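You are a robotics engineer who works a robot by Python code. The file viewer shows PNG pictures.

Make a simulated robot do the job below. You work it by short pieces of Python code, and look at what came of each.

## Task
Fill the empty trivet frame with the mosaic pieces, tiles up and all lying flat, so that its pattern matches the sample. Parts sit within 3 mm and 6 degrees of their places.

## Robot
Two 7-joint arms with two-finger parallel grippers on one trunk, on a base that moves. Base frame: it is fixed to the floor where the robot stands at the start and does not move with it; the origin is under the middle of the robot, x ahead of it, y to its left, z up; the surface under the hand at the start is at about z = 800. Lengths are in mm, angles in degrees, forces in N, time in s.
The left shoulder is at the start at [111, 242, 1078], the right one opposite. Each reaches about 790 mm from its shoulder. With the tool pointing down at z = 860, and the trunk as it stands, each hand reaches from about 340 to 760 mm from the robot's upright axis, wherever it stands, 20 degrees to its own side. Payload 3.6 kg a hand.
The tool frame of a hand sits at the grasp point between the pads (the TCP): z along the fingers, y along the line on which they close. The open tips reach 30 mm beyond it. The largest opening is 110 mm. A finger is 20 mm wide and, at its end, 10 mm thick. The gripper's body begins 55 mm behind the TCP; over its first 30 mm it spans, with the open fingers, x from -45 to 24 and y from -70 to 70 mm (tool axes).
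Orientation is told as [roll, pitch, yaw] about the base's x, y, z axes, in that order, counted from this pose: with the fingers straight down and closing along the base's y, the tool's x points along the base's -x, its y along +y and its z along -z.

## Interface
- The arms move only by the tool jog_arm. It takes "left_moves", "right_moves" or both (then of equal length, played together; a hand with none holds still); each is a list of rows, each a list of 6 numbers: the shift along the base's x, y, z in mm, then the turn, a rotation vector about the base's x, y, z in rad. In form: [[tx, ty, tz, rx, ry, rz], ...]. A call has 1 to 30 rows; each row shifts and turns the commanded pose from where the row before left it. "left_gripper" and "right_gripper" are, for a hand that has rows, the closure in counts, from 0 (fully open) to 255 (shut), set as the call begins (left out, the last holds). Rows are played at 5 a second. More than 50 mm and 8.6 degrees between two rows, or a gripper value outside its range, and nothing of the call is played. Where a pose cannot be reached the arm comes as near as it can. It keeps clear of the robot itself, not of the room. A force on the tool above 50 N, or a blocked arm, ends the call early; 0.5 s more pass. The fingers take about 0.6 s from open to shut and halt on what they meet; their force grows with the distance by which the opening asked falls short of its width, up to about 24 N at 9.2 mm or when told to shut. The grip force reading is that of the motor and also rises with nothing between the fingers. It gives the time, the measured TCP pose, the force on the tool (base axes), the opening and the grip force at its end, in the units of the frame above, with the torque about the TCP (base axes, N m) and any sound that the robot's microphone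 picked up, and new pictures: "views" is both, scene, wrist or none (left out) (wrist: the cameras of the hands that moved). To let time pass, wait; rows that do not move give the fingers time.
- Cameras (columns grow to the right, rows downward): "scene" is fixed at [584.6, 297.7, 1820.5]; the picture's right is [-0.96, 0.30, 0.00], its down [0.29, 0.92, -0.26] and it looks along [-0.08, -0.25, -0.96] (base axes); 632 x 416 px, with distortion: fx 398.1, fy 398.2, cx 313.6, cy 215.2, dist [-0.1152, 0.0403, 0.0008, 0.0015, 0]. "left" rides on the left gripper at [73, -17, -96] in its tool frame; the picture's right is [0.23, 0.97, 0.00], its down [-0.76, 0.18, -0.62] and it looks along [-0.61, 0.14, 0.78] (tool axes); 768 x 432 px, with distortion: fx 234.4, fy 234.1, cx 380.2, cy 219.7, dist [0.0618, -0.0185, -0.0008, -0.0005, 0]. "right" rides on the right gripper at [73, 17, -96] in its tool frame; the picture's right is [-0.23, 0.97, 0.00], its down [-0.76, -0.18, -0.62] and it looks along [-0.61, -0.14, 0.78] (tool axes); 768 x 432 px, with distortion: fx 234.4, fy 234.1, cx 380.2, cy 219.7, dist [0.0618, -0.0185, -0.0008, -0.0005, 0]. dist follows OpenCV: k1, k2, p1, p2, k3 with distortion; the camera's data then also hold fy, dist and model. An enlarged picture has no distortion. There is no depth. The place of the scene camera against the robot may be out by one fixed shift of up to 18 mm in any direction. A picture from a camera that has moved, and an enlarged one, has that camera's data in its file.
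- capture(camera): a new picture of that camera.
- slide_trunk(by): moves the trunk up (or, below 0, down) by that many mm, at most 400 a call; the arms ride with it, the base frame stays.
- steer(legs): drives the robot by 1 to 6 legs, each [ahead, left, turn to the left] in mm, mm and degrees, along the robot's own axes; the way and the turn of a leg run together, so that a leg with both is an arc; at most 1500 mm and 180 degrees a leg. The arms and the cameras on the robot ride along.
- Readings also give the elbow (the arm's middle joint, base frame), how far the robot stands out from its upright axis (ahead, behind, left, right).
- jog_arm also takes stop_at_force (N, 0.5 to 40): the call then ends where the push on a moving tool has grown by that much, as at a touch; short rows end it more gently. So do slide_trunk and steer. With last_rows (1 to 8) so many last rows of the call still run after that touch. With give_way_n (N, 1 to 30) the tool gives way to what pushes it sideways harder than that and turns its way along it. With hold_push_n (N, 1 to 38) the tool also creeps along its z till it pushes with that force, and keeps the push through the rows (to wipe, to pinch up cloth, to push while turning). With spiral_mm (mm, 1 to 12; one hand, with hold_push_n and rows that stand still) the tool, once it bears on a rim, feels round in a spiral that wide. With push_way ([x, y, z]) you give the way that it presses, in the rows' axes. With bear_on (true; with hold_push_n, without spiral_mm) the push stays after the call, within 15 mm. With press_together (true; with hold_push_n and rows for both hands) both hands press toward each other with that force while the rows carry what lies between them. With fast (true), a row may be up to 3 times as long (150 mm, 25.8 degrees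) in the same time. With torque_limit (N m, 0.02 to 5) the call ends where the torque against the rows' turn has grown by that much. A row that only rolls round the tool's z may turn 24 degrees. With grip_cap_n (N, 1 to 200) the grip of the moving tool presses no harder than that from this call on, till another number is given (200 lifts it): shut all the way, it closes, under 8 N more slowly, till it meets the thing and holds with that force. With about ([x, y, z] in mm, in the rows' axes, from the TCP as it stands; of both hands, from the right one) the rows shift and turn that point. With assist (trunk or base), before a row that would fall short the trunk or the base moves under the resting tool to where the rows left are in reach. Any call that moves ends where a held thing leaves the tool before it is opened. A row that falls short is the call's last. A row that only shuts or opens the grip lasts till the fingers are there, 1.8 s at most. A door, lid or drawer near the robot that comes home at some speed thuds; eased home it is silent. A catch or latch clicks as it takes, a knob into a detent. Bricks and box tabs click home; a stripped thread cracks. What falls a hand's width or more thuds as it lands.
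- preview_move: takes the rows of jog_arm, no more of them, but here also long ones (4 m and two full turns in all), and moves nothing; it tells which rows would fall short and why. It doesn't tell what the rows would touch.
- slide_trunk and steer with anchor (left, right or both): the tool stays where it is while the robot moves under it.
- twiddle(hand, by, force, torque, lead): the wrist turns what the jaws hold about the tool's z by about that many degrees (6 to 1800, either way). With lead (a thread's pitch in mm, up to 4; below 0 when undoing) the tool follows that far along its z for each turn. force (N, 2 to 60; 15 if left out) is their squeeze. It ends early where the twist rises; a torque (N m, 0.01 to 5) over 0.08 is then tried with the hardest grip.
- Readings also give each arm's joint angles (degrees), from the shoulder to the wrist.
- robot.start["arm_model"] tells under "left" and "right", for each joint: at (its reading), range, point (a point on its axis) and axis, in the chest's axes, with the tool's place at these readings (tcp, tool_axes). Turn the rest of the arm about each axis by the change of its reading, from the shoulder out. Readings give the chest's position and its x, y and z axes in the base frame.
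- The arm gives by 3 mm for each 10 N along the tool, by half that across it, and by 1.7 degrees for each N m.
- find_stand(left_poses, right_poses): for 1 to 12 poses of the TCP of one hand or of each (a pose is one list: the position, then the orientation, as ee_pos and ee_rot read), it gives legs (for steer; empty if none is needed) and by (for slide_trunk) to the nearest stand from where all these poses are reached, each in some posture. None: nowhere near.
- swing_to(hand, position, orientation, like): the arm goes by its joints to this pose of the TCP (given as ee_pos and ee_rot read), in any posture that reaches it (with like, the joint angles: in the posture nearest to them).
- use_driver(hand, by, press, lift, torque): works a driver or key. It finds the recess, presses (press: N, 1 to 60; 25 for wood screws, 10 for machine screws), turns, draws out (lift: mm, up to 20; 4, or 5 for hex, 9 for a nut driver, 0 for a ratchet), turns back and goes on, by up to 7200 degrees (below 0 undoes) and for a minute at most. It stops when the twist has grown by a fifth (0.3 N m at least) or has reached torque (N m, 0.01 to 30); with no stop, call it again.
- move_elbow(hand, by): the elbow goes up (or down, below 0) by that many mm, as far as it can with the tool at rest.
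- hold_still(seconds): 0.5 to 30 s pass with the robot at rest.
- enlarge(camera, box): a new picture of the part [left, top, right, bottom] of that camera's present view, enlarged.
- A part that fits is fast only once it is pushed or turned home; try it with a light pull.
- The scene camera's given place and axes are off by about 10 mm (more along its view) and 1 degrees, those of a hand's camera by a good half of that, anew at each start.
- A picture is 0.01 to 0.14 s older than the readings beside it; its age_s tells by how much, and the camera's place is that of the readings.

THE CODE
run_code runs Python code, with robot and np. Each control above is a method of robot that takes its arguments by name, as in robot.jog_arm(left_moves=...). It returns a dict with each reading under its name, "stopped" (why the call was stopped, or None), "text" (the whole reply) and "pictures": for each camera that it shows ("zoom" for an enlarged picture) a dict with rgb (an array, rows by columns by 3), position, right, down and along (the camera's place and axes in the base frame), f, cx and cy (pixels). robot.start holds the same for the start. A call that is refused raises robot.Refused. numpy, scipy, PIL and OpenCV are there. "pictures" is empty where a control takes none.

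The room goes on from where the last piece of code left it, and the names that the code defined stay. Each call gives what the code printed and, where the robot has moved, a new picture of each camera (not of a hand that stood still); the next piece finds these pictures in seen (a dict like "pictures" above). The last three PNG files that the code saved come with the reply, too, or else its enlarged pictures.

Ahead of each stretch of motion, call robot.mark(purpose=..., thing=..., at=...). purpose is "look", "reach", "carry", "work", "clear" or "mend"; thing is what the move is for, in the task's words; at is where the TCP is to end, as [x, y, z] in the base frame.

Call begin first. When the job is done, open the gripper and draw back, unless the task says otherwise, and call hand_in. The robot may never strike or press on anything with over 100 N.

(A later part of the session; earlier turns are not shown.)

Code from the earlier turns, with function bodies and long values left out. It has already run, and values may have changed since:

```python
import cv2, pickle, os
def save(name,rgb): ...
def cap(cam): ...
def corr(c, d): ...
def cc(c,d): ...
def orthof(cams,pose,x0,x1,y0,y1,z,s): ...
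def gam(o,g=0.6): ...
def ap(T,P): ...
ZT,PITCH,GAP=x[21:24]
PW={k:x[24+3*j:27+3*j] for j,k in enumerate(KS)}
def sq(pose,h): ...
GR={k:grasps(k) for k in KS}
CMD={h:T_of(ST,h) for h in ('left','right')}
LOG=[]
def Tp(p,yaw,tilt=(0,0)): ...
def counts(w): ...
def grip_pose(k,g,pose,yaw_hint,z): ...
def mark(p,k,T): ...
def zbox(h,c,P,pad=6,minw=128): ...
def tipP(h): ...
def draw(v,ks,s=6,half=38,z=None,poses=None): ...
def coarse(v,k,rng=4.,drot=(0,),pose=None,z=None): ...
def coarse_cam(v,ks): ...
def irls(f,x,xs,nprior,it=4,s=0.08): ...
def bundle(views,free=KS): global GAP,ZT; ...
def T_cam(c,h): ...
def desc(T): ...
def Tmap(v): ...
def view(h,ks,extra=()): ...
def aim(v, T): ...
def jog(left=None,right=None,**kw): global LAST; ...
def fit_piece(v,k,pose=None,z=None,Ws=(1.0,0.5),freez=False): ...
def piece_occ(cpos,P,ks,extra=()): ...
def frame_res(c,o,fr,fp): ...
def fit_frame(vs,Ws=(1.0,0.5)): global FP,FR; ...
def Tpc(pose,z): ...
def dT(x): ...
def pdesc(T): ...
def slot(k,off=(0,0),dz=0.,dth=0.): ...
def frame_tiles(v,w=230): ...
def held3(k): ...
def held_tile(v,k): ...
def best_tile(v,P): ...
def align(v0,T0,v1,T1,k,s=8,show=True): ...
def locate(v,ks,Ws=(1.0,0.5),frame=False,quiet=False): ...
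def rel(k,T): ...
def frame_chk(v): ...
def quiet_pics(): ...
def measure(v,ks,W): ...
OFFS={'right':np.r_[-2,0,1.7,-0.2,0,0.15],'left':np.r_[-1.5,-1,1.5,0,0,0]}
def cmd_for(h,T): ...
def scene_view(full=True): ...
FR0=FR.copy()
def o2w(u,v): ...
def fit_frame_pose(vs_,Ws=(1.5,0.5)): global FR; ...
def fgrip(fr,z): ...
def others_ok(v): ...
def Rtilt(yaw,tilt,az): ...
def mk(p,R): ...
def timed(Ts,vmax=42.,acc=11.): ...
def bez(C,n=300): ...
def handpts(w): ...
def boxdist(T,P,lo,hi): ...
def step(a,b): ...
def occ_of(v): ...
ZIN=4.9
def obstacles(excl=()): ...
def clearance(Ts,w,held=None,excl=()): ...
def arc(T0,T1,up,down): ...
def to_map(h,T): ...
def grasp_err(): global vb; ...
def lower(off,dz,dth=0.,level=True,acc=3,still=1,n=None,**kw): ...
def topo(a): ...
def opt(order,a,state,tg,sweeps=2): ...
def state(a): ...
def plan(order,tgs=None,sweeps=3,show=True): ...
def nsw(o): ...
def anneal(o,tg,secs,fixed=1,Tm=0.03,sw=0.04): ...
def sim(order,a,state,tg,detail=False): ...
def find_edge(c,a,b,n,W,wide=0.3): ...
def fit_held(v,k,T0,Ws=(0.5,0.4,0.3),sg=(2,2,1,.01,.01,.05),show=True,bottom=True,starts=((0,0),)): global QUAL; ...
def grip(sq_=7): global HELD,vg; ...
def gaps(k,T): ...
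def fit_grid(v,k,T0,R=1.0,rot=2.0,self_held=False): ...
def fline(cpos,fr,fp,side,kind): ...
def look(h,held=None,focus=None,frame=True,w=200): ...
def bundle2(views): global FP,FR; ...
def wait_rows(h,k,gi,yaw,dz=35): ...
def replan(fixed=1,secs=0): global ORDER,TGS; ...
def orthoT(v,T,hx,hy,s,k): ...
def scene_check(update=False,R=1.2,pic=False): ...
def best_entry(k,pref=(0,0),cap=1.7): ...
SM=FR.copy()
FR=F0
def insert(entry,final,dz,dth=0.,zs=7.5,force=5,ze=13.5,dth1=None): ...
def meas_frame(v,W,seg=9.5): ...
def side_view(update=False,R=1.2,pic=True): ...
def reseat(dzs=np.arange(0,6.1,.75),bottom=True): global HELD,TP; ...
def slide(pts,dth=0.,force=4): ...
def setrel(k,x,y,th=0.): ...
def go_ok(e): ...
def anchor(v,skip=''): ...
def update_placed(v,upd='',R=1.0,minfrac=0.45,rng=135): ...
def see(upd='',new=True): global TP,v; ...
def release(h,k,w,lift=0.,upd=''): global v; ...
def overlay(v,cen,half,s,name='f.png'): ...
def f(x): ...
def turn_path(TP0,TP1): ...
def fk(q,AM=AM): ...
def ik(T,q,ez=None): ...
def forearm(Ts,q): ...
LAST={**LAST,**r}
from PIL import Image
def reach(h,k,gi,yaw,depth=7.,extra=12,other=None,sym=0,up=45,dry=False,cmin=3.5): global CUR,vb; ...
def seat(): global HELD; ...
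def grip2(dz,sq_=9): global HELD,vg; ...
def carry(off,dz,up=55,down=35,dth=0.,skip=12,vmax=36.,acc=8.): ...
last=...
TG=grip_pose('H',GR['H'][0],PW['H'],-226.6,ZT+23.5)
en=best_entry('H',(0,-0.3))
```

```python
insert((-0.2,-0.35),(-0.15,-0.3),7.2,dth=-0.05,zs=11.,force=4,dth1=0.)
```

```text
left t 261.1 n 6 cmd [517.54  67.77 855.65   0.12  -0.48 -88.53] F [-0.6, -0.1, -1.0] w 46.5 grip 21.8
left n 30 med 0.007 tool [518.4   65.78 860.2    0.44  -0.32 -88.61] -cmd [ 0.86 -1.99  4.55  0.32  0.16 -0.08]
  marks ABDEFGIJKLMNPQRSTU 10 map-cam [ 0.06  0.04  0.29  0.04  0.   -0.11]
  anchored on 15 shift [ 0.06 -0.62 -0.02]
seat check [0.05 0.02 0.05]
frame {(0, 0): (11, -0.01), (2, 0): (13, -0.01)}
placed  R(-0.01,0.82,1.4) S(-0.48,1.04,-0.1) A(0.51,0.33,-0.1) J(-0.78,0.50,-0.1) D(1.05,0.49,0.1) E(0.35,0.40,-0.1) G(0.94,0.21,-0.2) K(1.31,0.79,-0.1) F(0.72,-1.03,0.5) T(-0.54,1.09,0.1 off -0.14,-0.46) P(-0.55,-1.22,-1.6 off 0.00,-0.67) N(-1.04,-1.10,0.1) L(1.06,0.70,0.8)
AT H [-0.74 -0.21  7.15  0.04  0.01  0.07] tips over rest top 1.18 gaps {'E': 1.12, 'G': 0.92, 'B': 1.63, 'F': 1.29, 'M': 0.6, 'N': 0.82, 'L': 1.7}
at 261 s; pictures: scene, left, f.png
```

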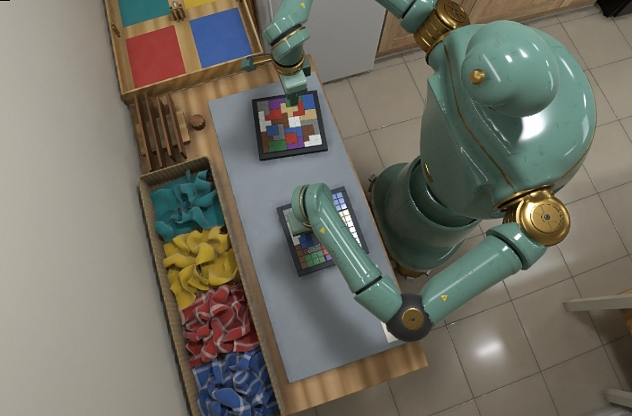

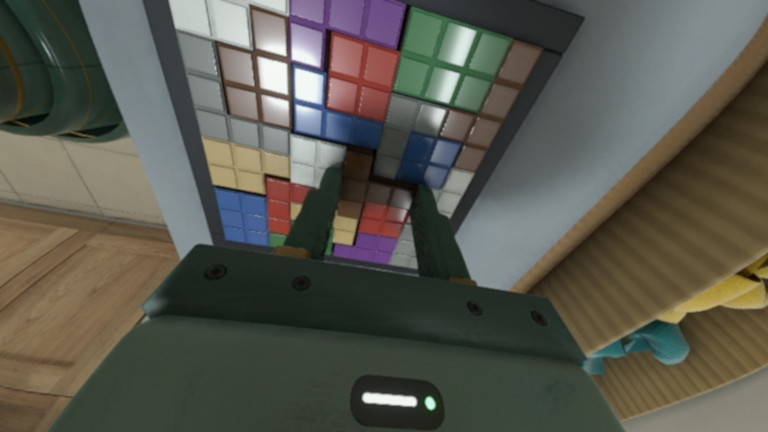

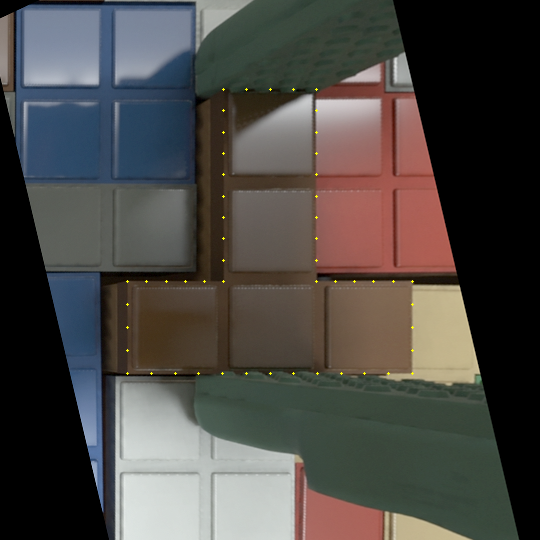

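```python
release('left','H',56,upd='')
```

```text
left t 261.7 n 1 cmd [517.54  67.77 855.65   0.12  -0.48 -88.53] F [-0.4, -0.1, -1.2] w 55.5 grip 0.1
left n 29 med 0.004 tool [519.02  66.01 860.48   0.47  -0.26 -88.61] -cmd [ 1.48 -1.76  4.83  0.35  0.22 -0.08]
  marks ABDEFGHIJKLMNQRSTU 11 map-cam [-0.16 -0.07  1.31 -0.02  0.01 -0.05]
  anchored on 15 shift [-0.06 -0.97 -0.03]
frame {(0, 0): (10, -0.0), (2, 0): (13, -0.01)}
placed  R(-0.01,0.80,1.4) S(-0.48,1.04,-0.1) A(0.49,0.35,-0.1) J(-0.79,0.50,-0.1) D(1.05,0.51,0.1) E(0.98,0.37,-0.1 off 0.68,-0.01) G(0.93,0.16,-0.2) K(1.31,0.79,-0.1) F(0.70,-0.96,0.6) T(-0.55,1.11,0.1 off -0.15,-0.44) M(-0.82,-0.73,-0.7) N(-1.00,-1.10,0.0) L(1.06,0.69,0.8) H(-0.27,0.03,-0.0 off 0.48,0.24)
LIES H [-0.27  0.03  0.   -0.    0.   -0.03] free fit [-0.26  0.15  0.27 -0.09  0.12 -0.03] (0.99, 0.1) {'E': 0.94, 'G': 0.72, 'B': 1.17, 'F': 1.47, 'M': 1.06, 'N': 1.28, 'L': 1.44}
at 262 s; pictures: scene, left, f.png
```

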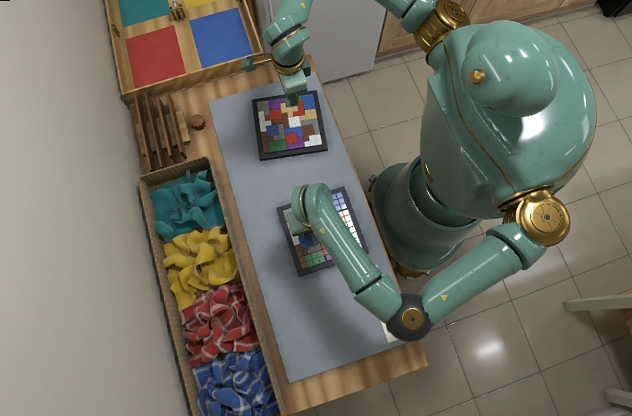

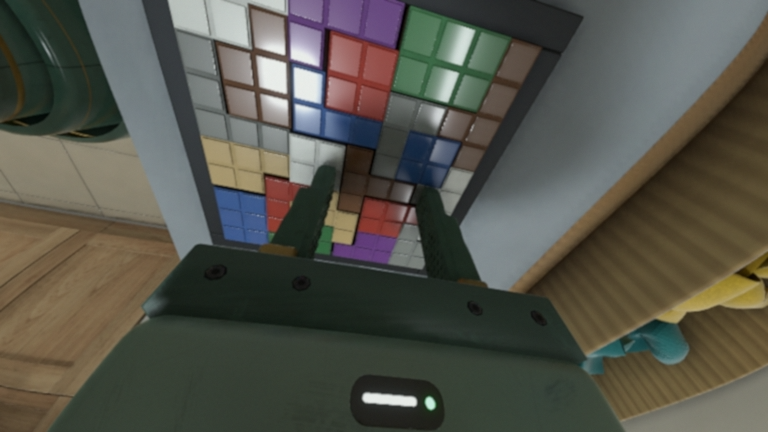

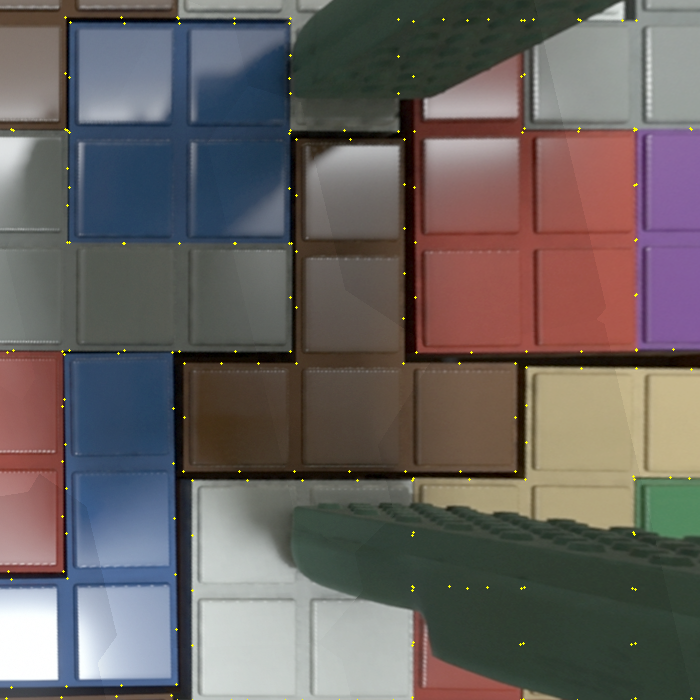

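```python
T1=Tp([480,270,1000],-88.5); Ts=arc(CMD['left'],cmd_for('left',T1),90,0); rows=timed(Ts)
print(forearm(Ts[::30]+[Ts[-1]],np.array(LAST['left_joint angles']))[:,2]); pv=robot.preview_move(left_moves=rows)['text']; print(len(rows),pv); assert 'every row' in pv
mark('clear','trivet frame',T1); r=jog(left=rows,left_gripper=counts(70))
vs=scene_check(pic=True)
vf=scene_view(); cams=[cc(c,vf['d']) for c in vf['tiles']]
a=gam(orthof(cams,FR,-100,100,-100,100,ZT+ZIN,3.5),.85); b=gam(orthof(cams,SM,-100,100,-100,100,ZT+ZIN,3.5),.85)
save('a.png',np.concatenate([a,b],1))
```

```text
[1039. 1061. 1079. 1092. 1103. 1110. 1114. 1116. 1116. 1116. 1116.]
11 every row is in reach
left t 264.3 n 11 cmd [479.4  272.7  995.6   -0.15  -0.15 -88.15] F [-0.3, 0.1, -0.1] w 69.6 grip 0.1
scene: frame [-0.02 -0.13  0.01] 36  U(-0.32,-0.23,-0.7|0.07,0.14) Q(-0.16,0.70,-0.1|0.08,0.20) R(0.11,1.04,0.9|0.17,0.09) S(-0.36,1.23,-0.2|0.07,0.20) A(0.65,0.42,-0.1|0.17,0.07) J(-0.69,0.67,0.1|0.11,0.17) D(1.19,0.57,0.1|0.13,0.10) E(0.42,0.51,-0.5|0.12,0.13) G(1.02,0.31,-0.3|0.10,0.13) B(0.43,0.50,-0.3|0.11,-0.25) K(1.32,0.83,0.3|0.00,0.06) C(0.69,-0.44,0.1|0.06,0.10) I(0.91,-0.46,-0.3|-0.19,0.12) F(0.75,-0.77,0.5|0.00,0.20) T(-0.43,1.71,0.1|-0.02,0.16) P(-0.50,-0.31,-0.8|0.05,0.24) O(-0.62,-0.23,0.3|0.16,0.17) M(-0.86,-0.58,-0.6|0.14,0.15) N(-0.89,-0.98,0.1|0.11,0.19) L(1.04,0.75,0.7|0.00,0.00) H(-0.31,0.13,-0.1|-0.05,0.10)
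at 264 s; pictures: scene, left, s.png, a.png
```

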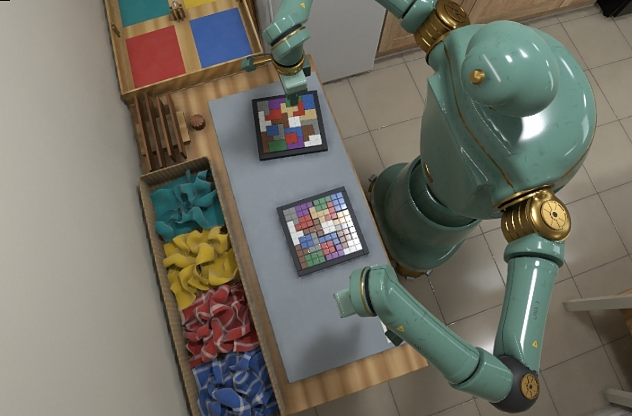

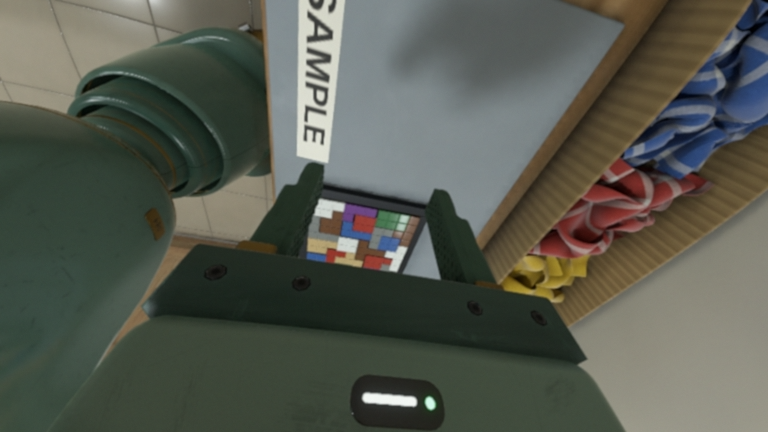

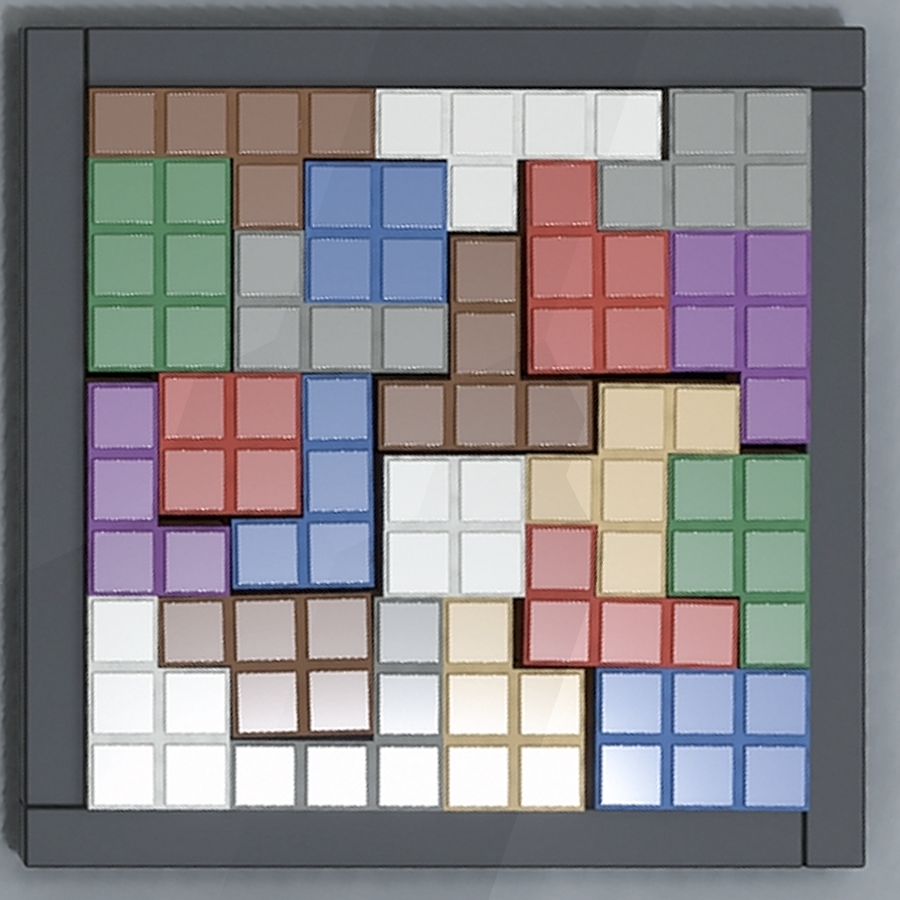

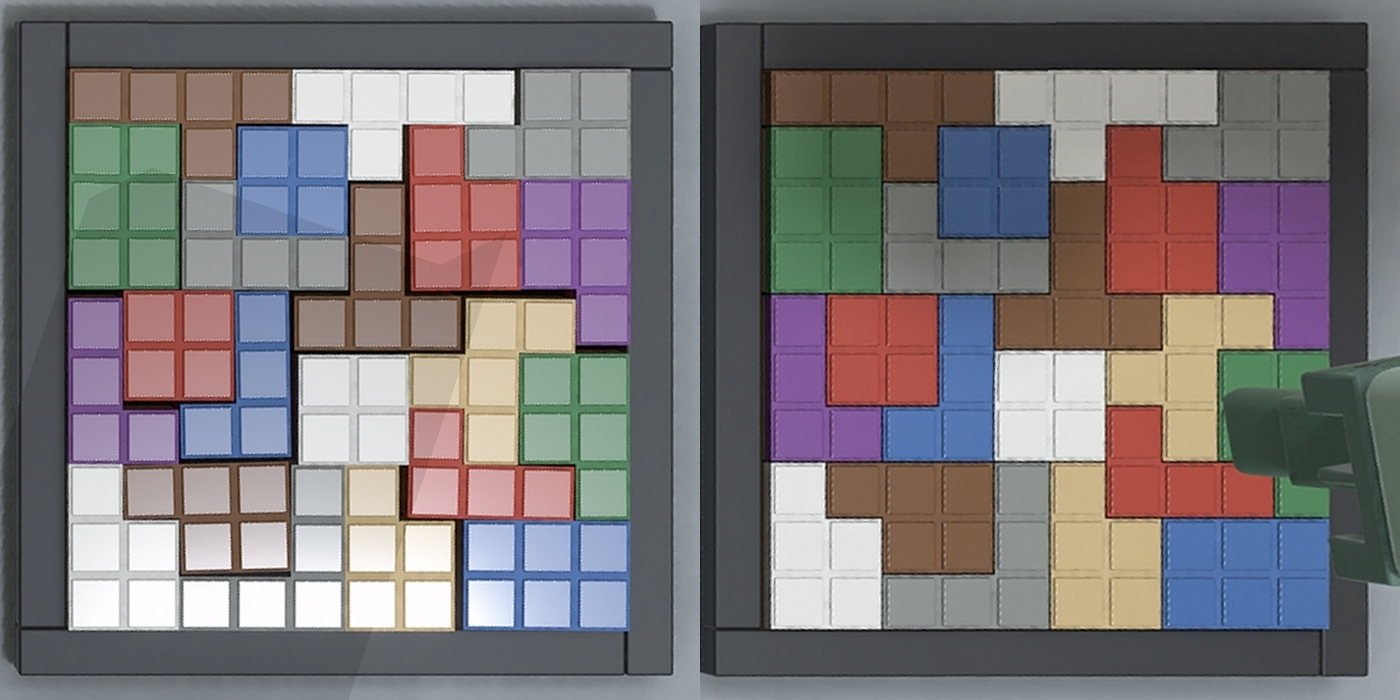

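```python
w=side_view()
c2=corr(w['c'],w['d']); z=zbox('right',c2,np.c_[sq(FR,96),np.full(4,ZT)],pad=4); Image.fromarray(z['rgb']).save('b.png')
print(FR-FR0, LAST['right_gripper_width'], LAST['left_gripper_width'])
```

```text
[ 0.507 -1.877  0.011] 27.4 69.6
at 264 s; pictures: s.png, b.png
```

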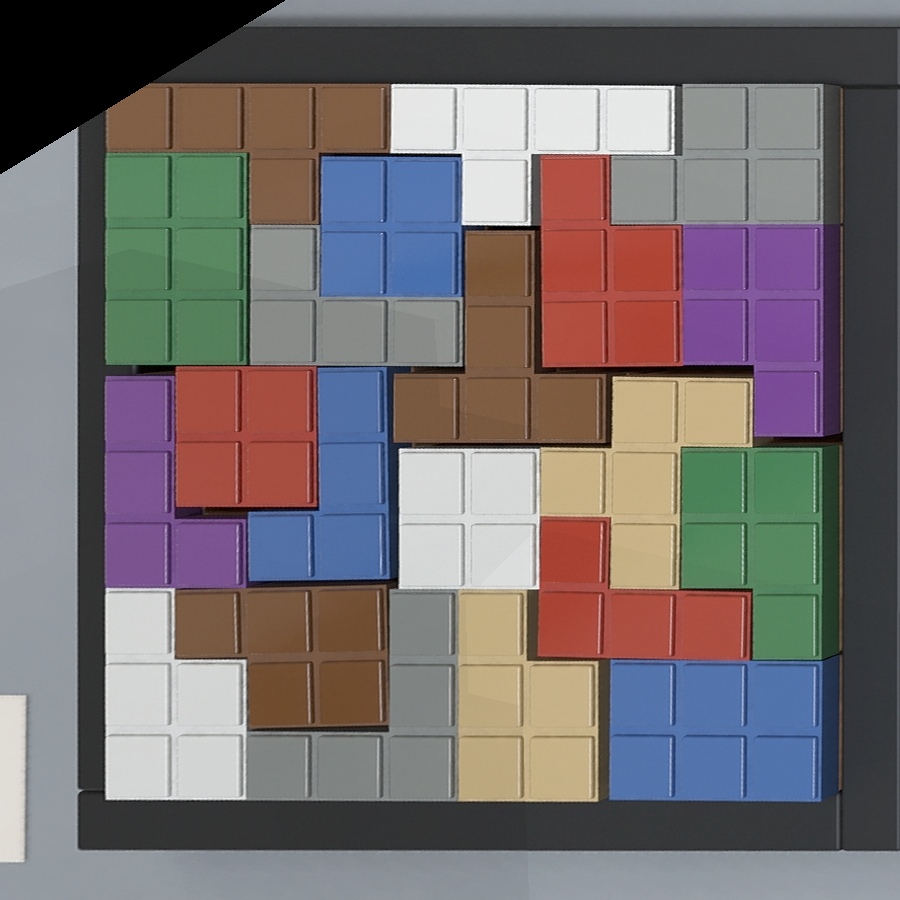

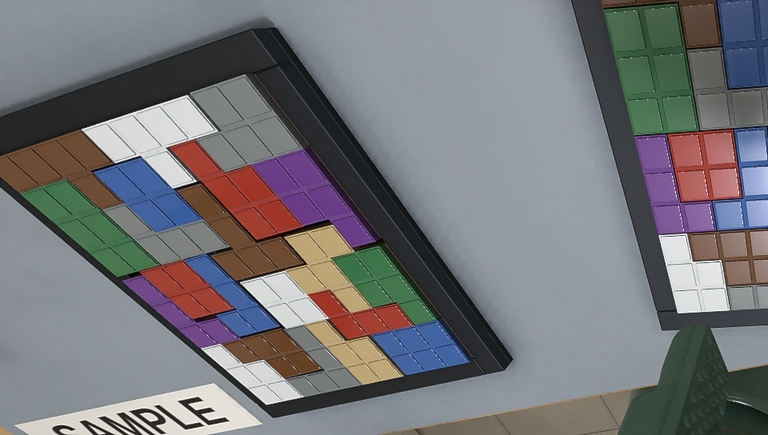

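```python
a=robot.start['pictures']['scene']['rgb']; b=cap('scene')['rgb']
Image.fromarray(cv2.resize(np.concatenate([a[:,100:450],b[:,100:450]],1),None,fx=2,fy=2,interpolation=cv2.INTER_CUBIC)).save('a.png')
```

```text
at 264 s; pictures: a.png
```

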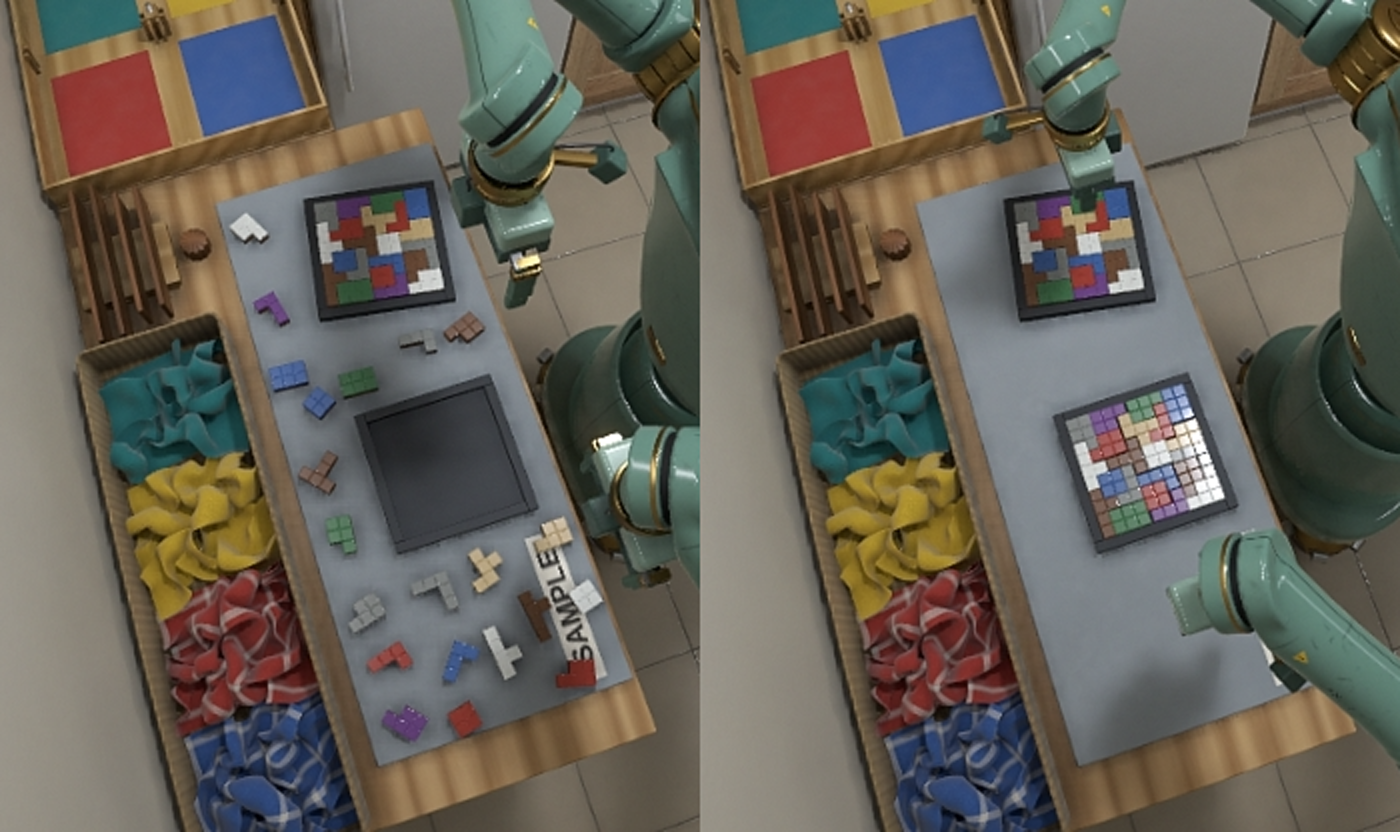

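Request:
hand_in()

```text
Handed in.
```

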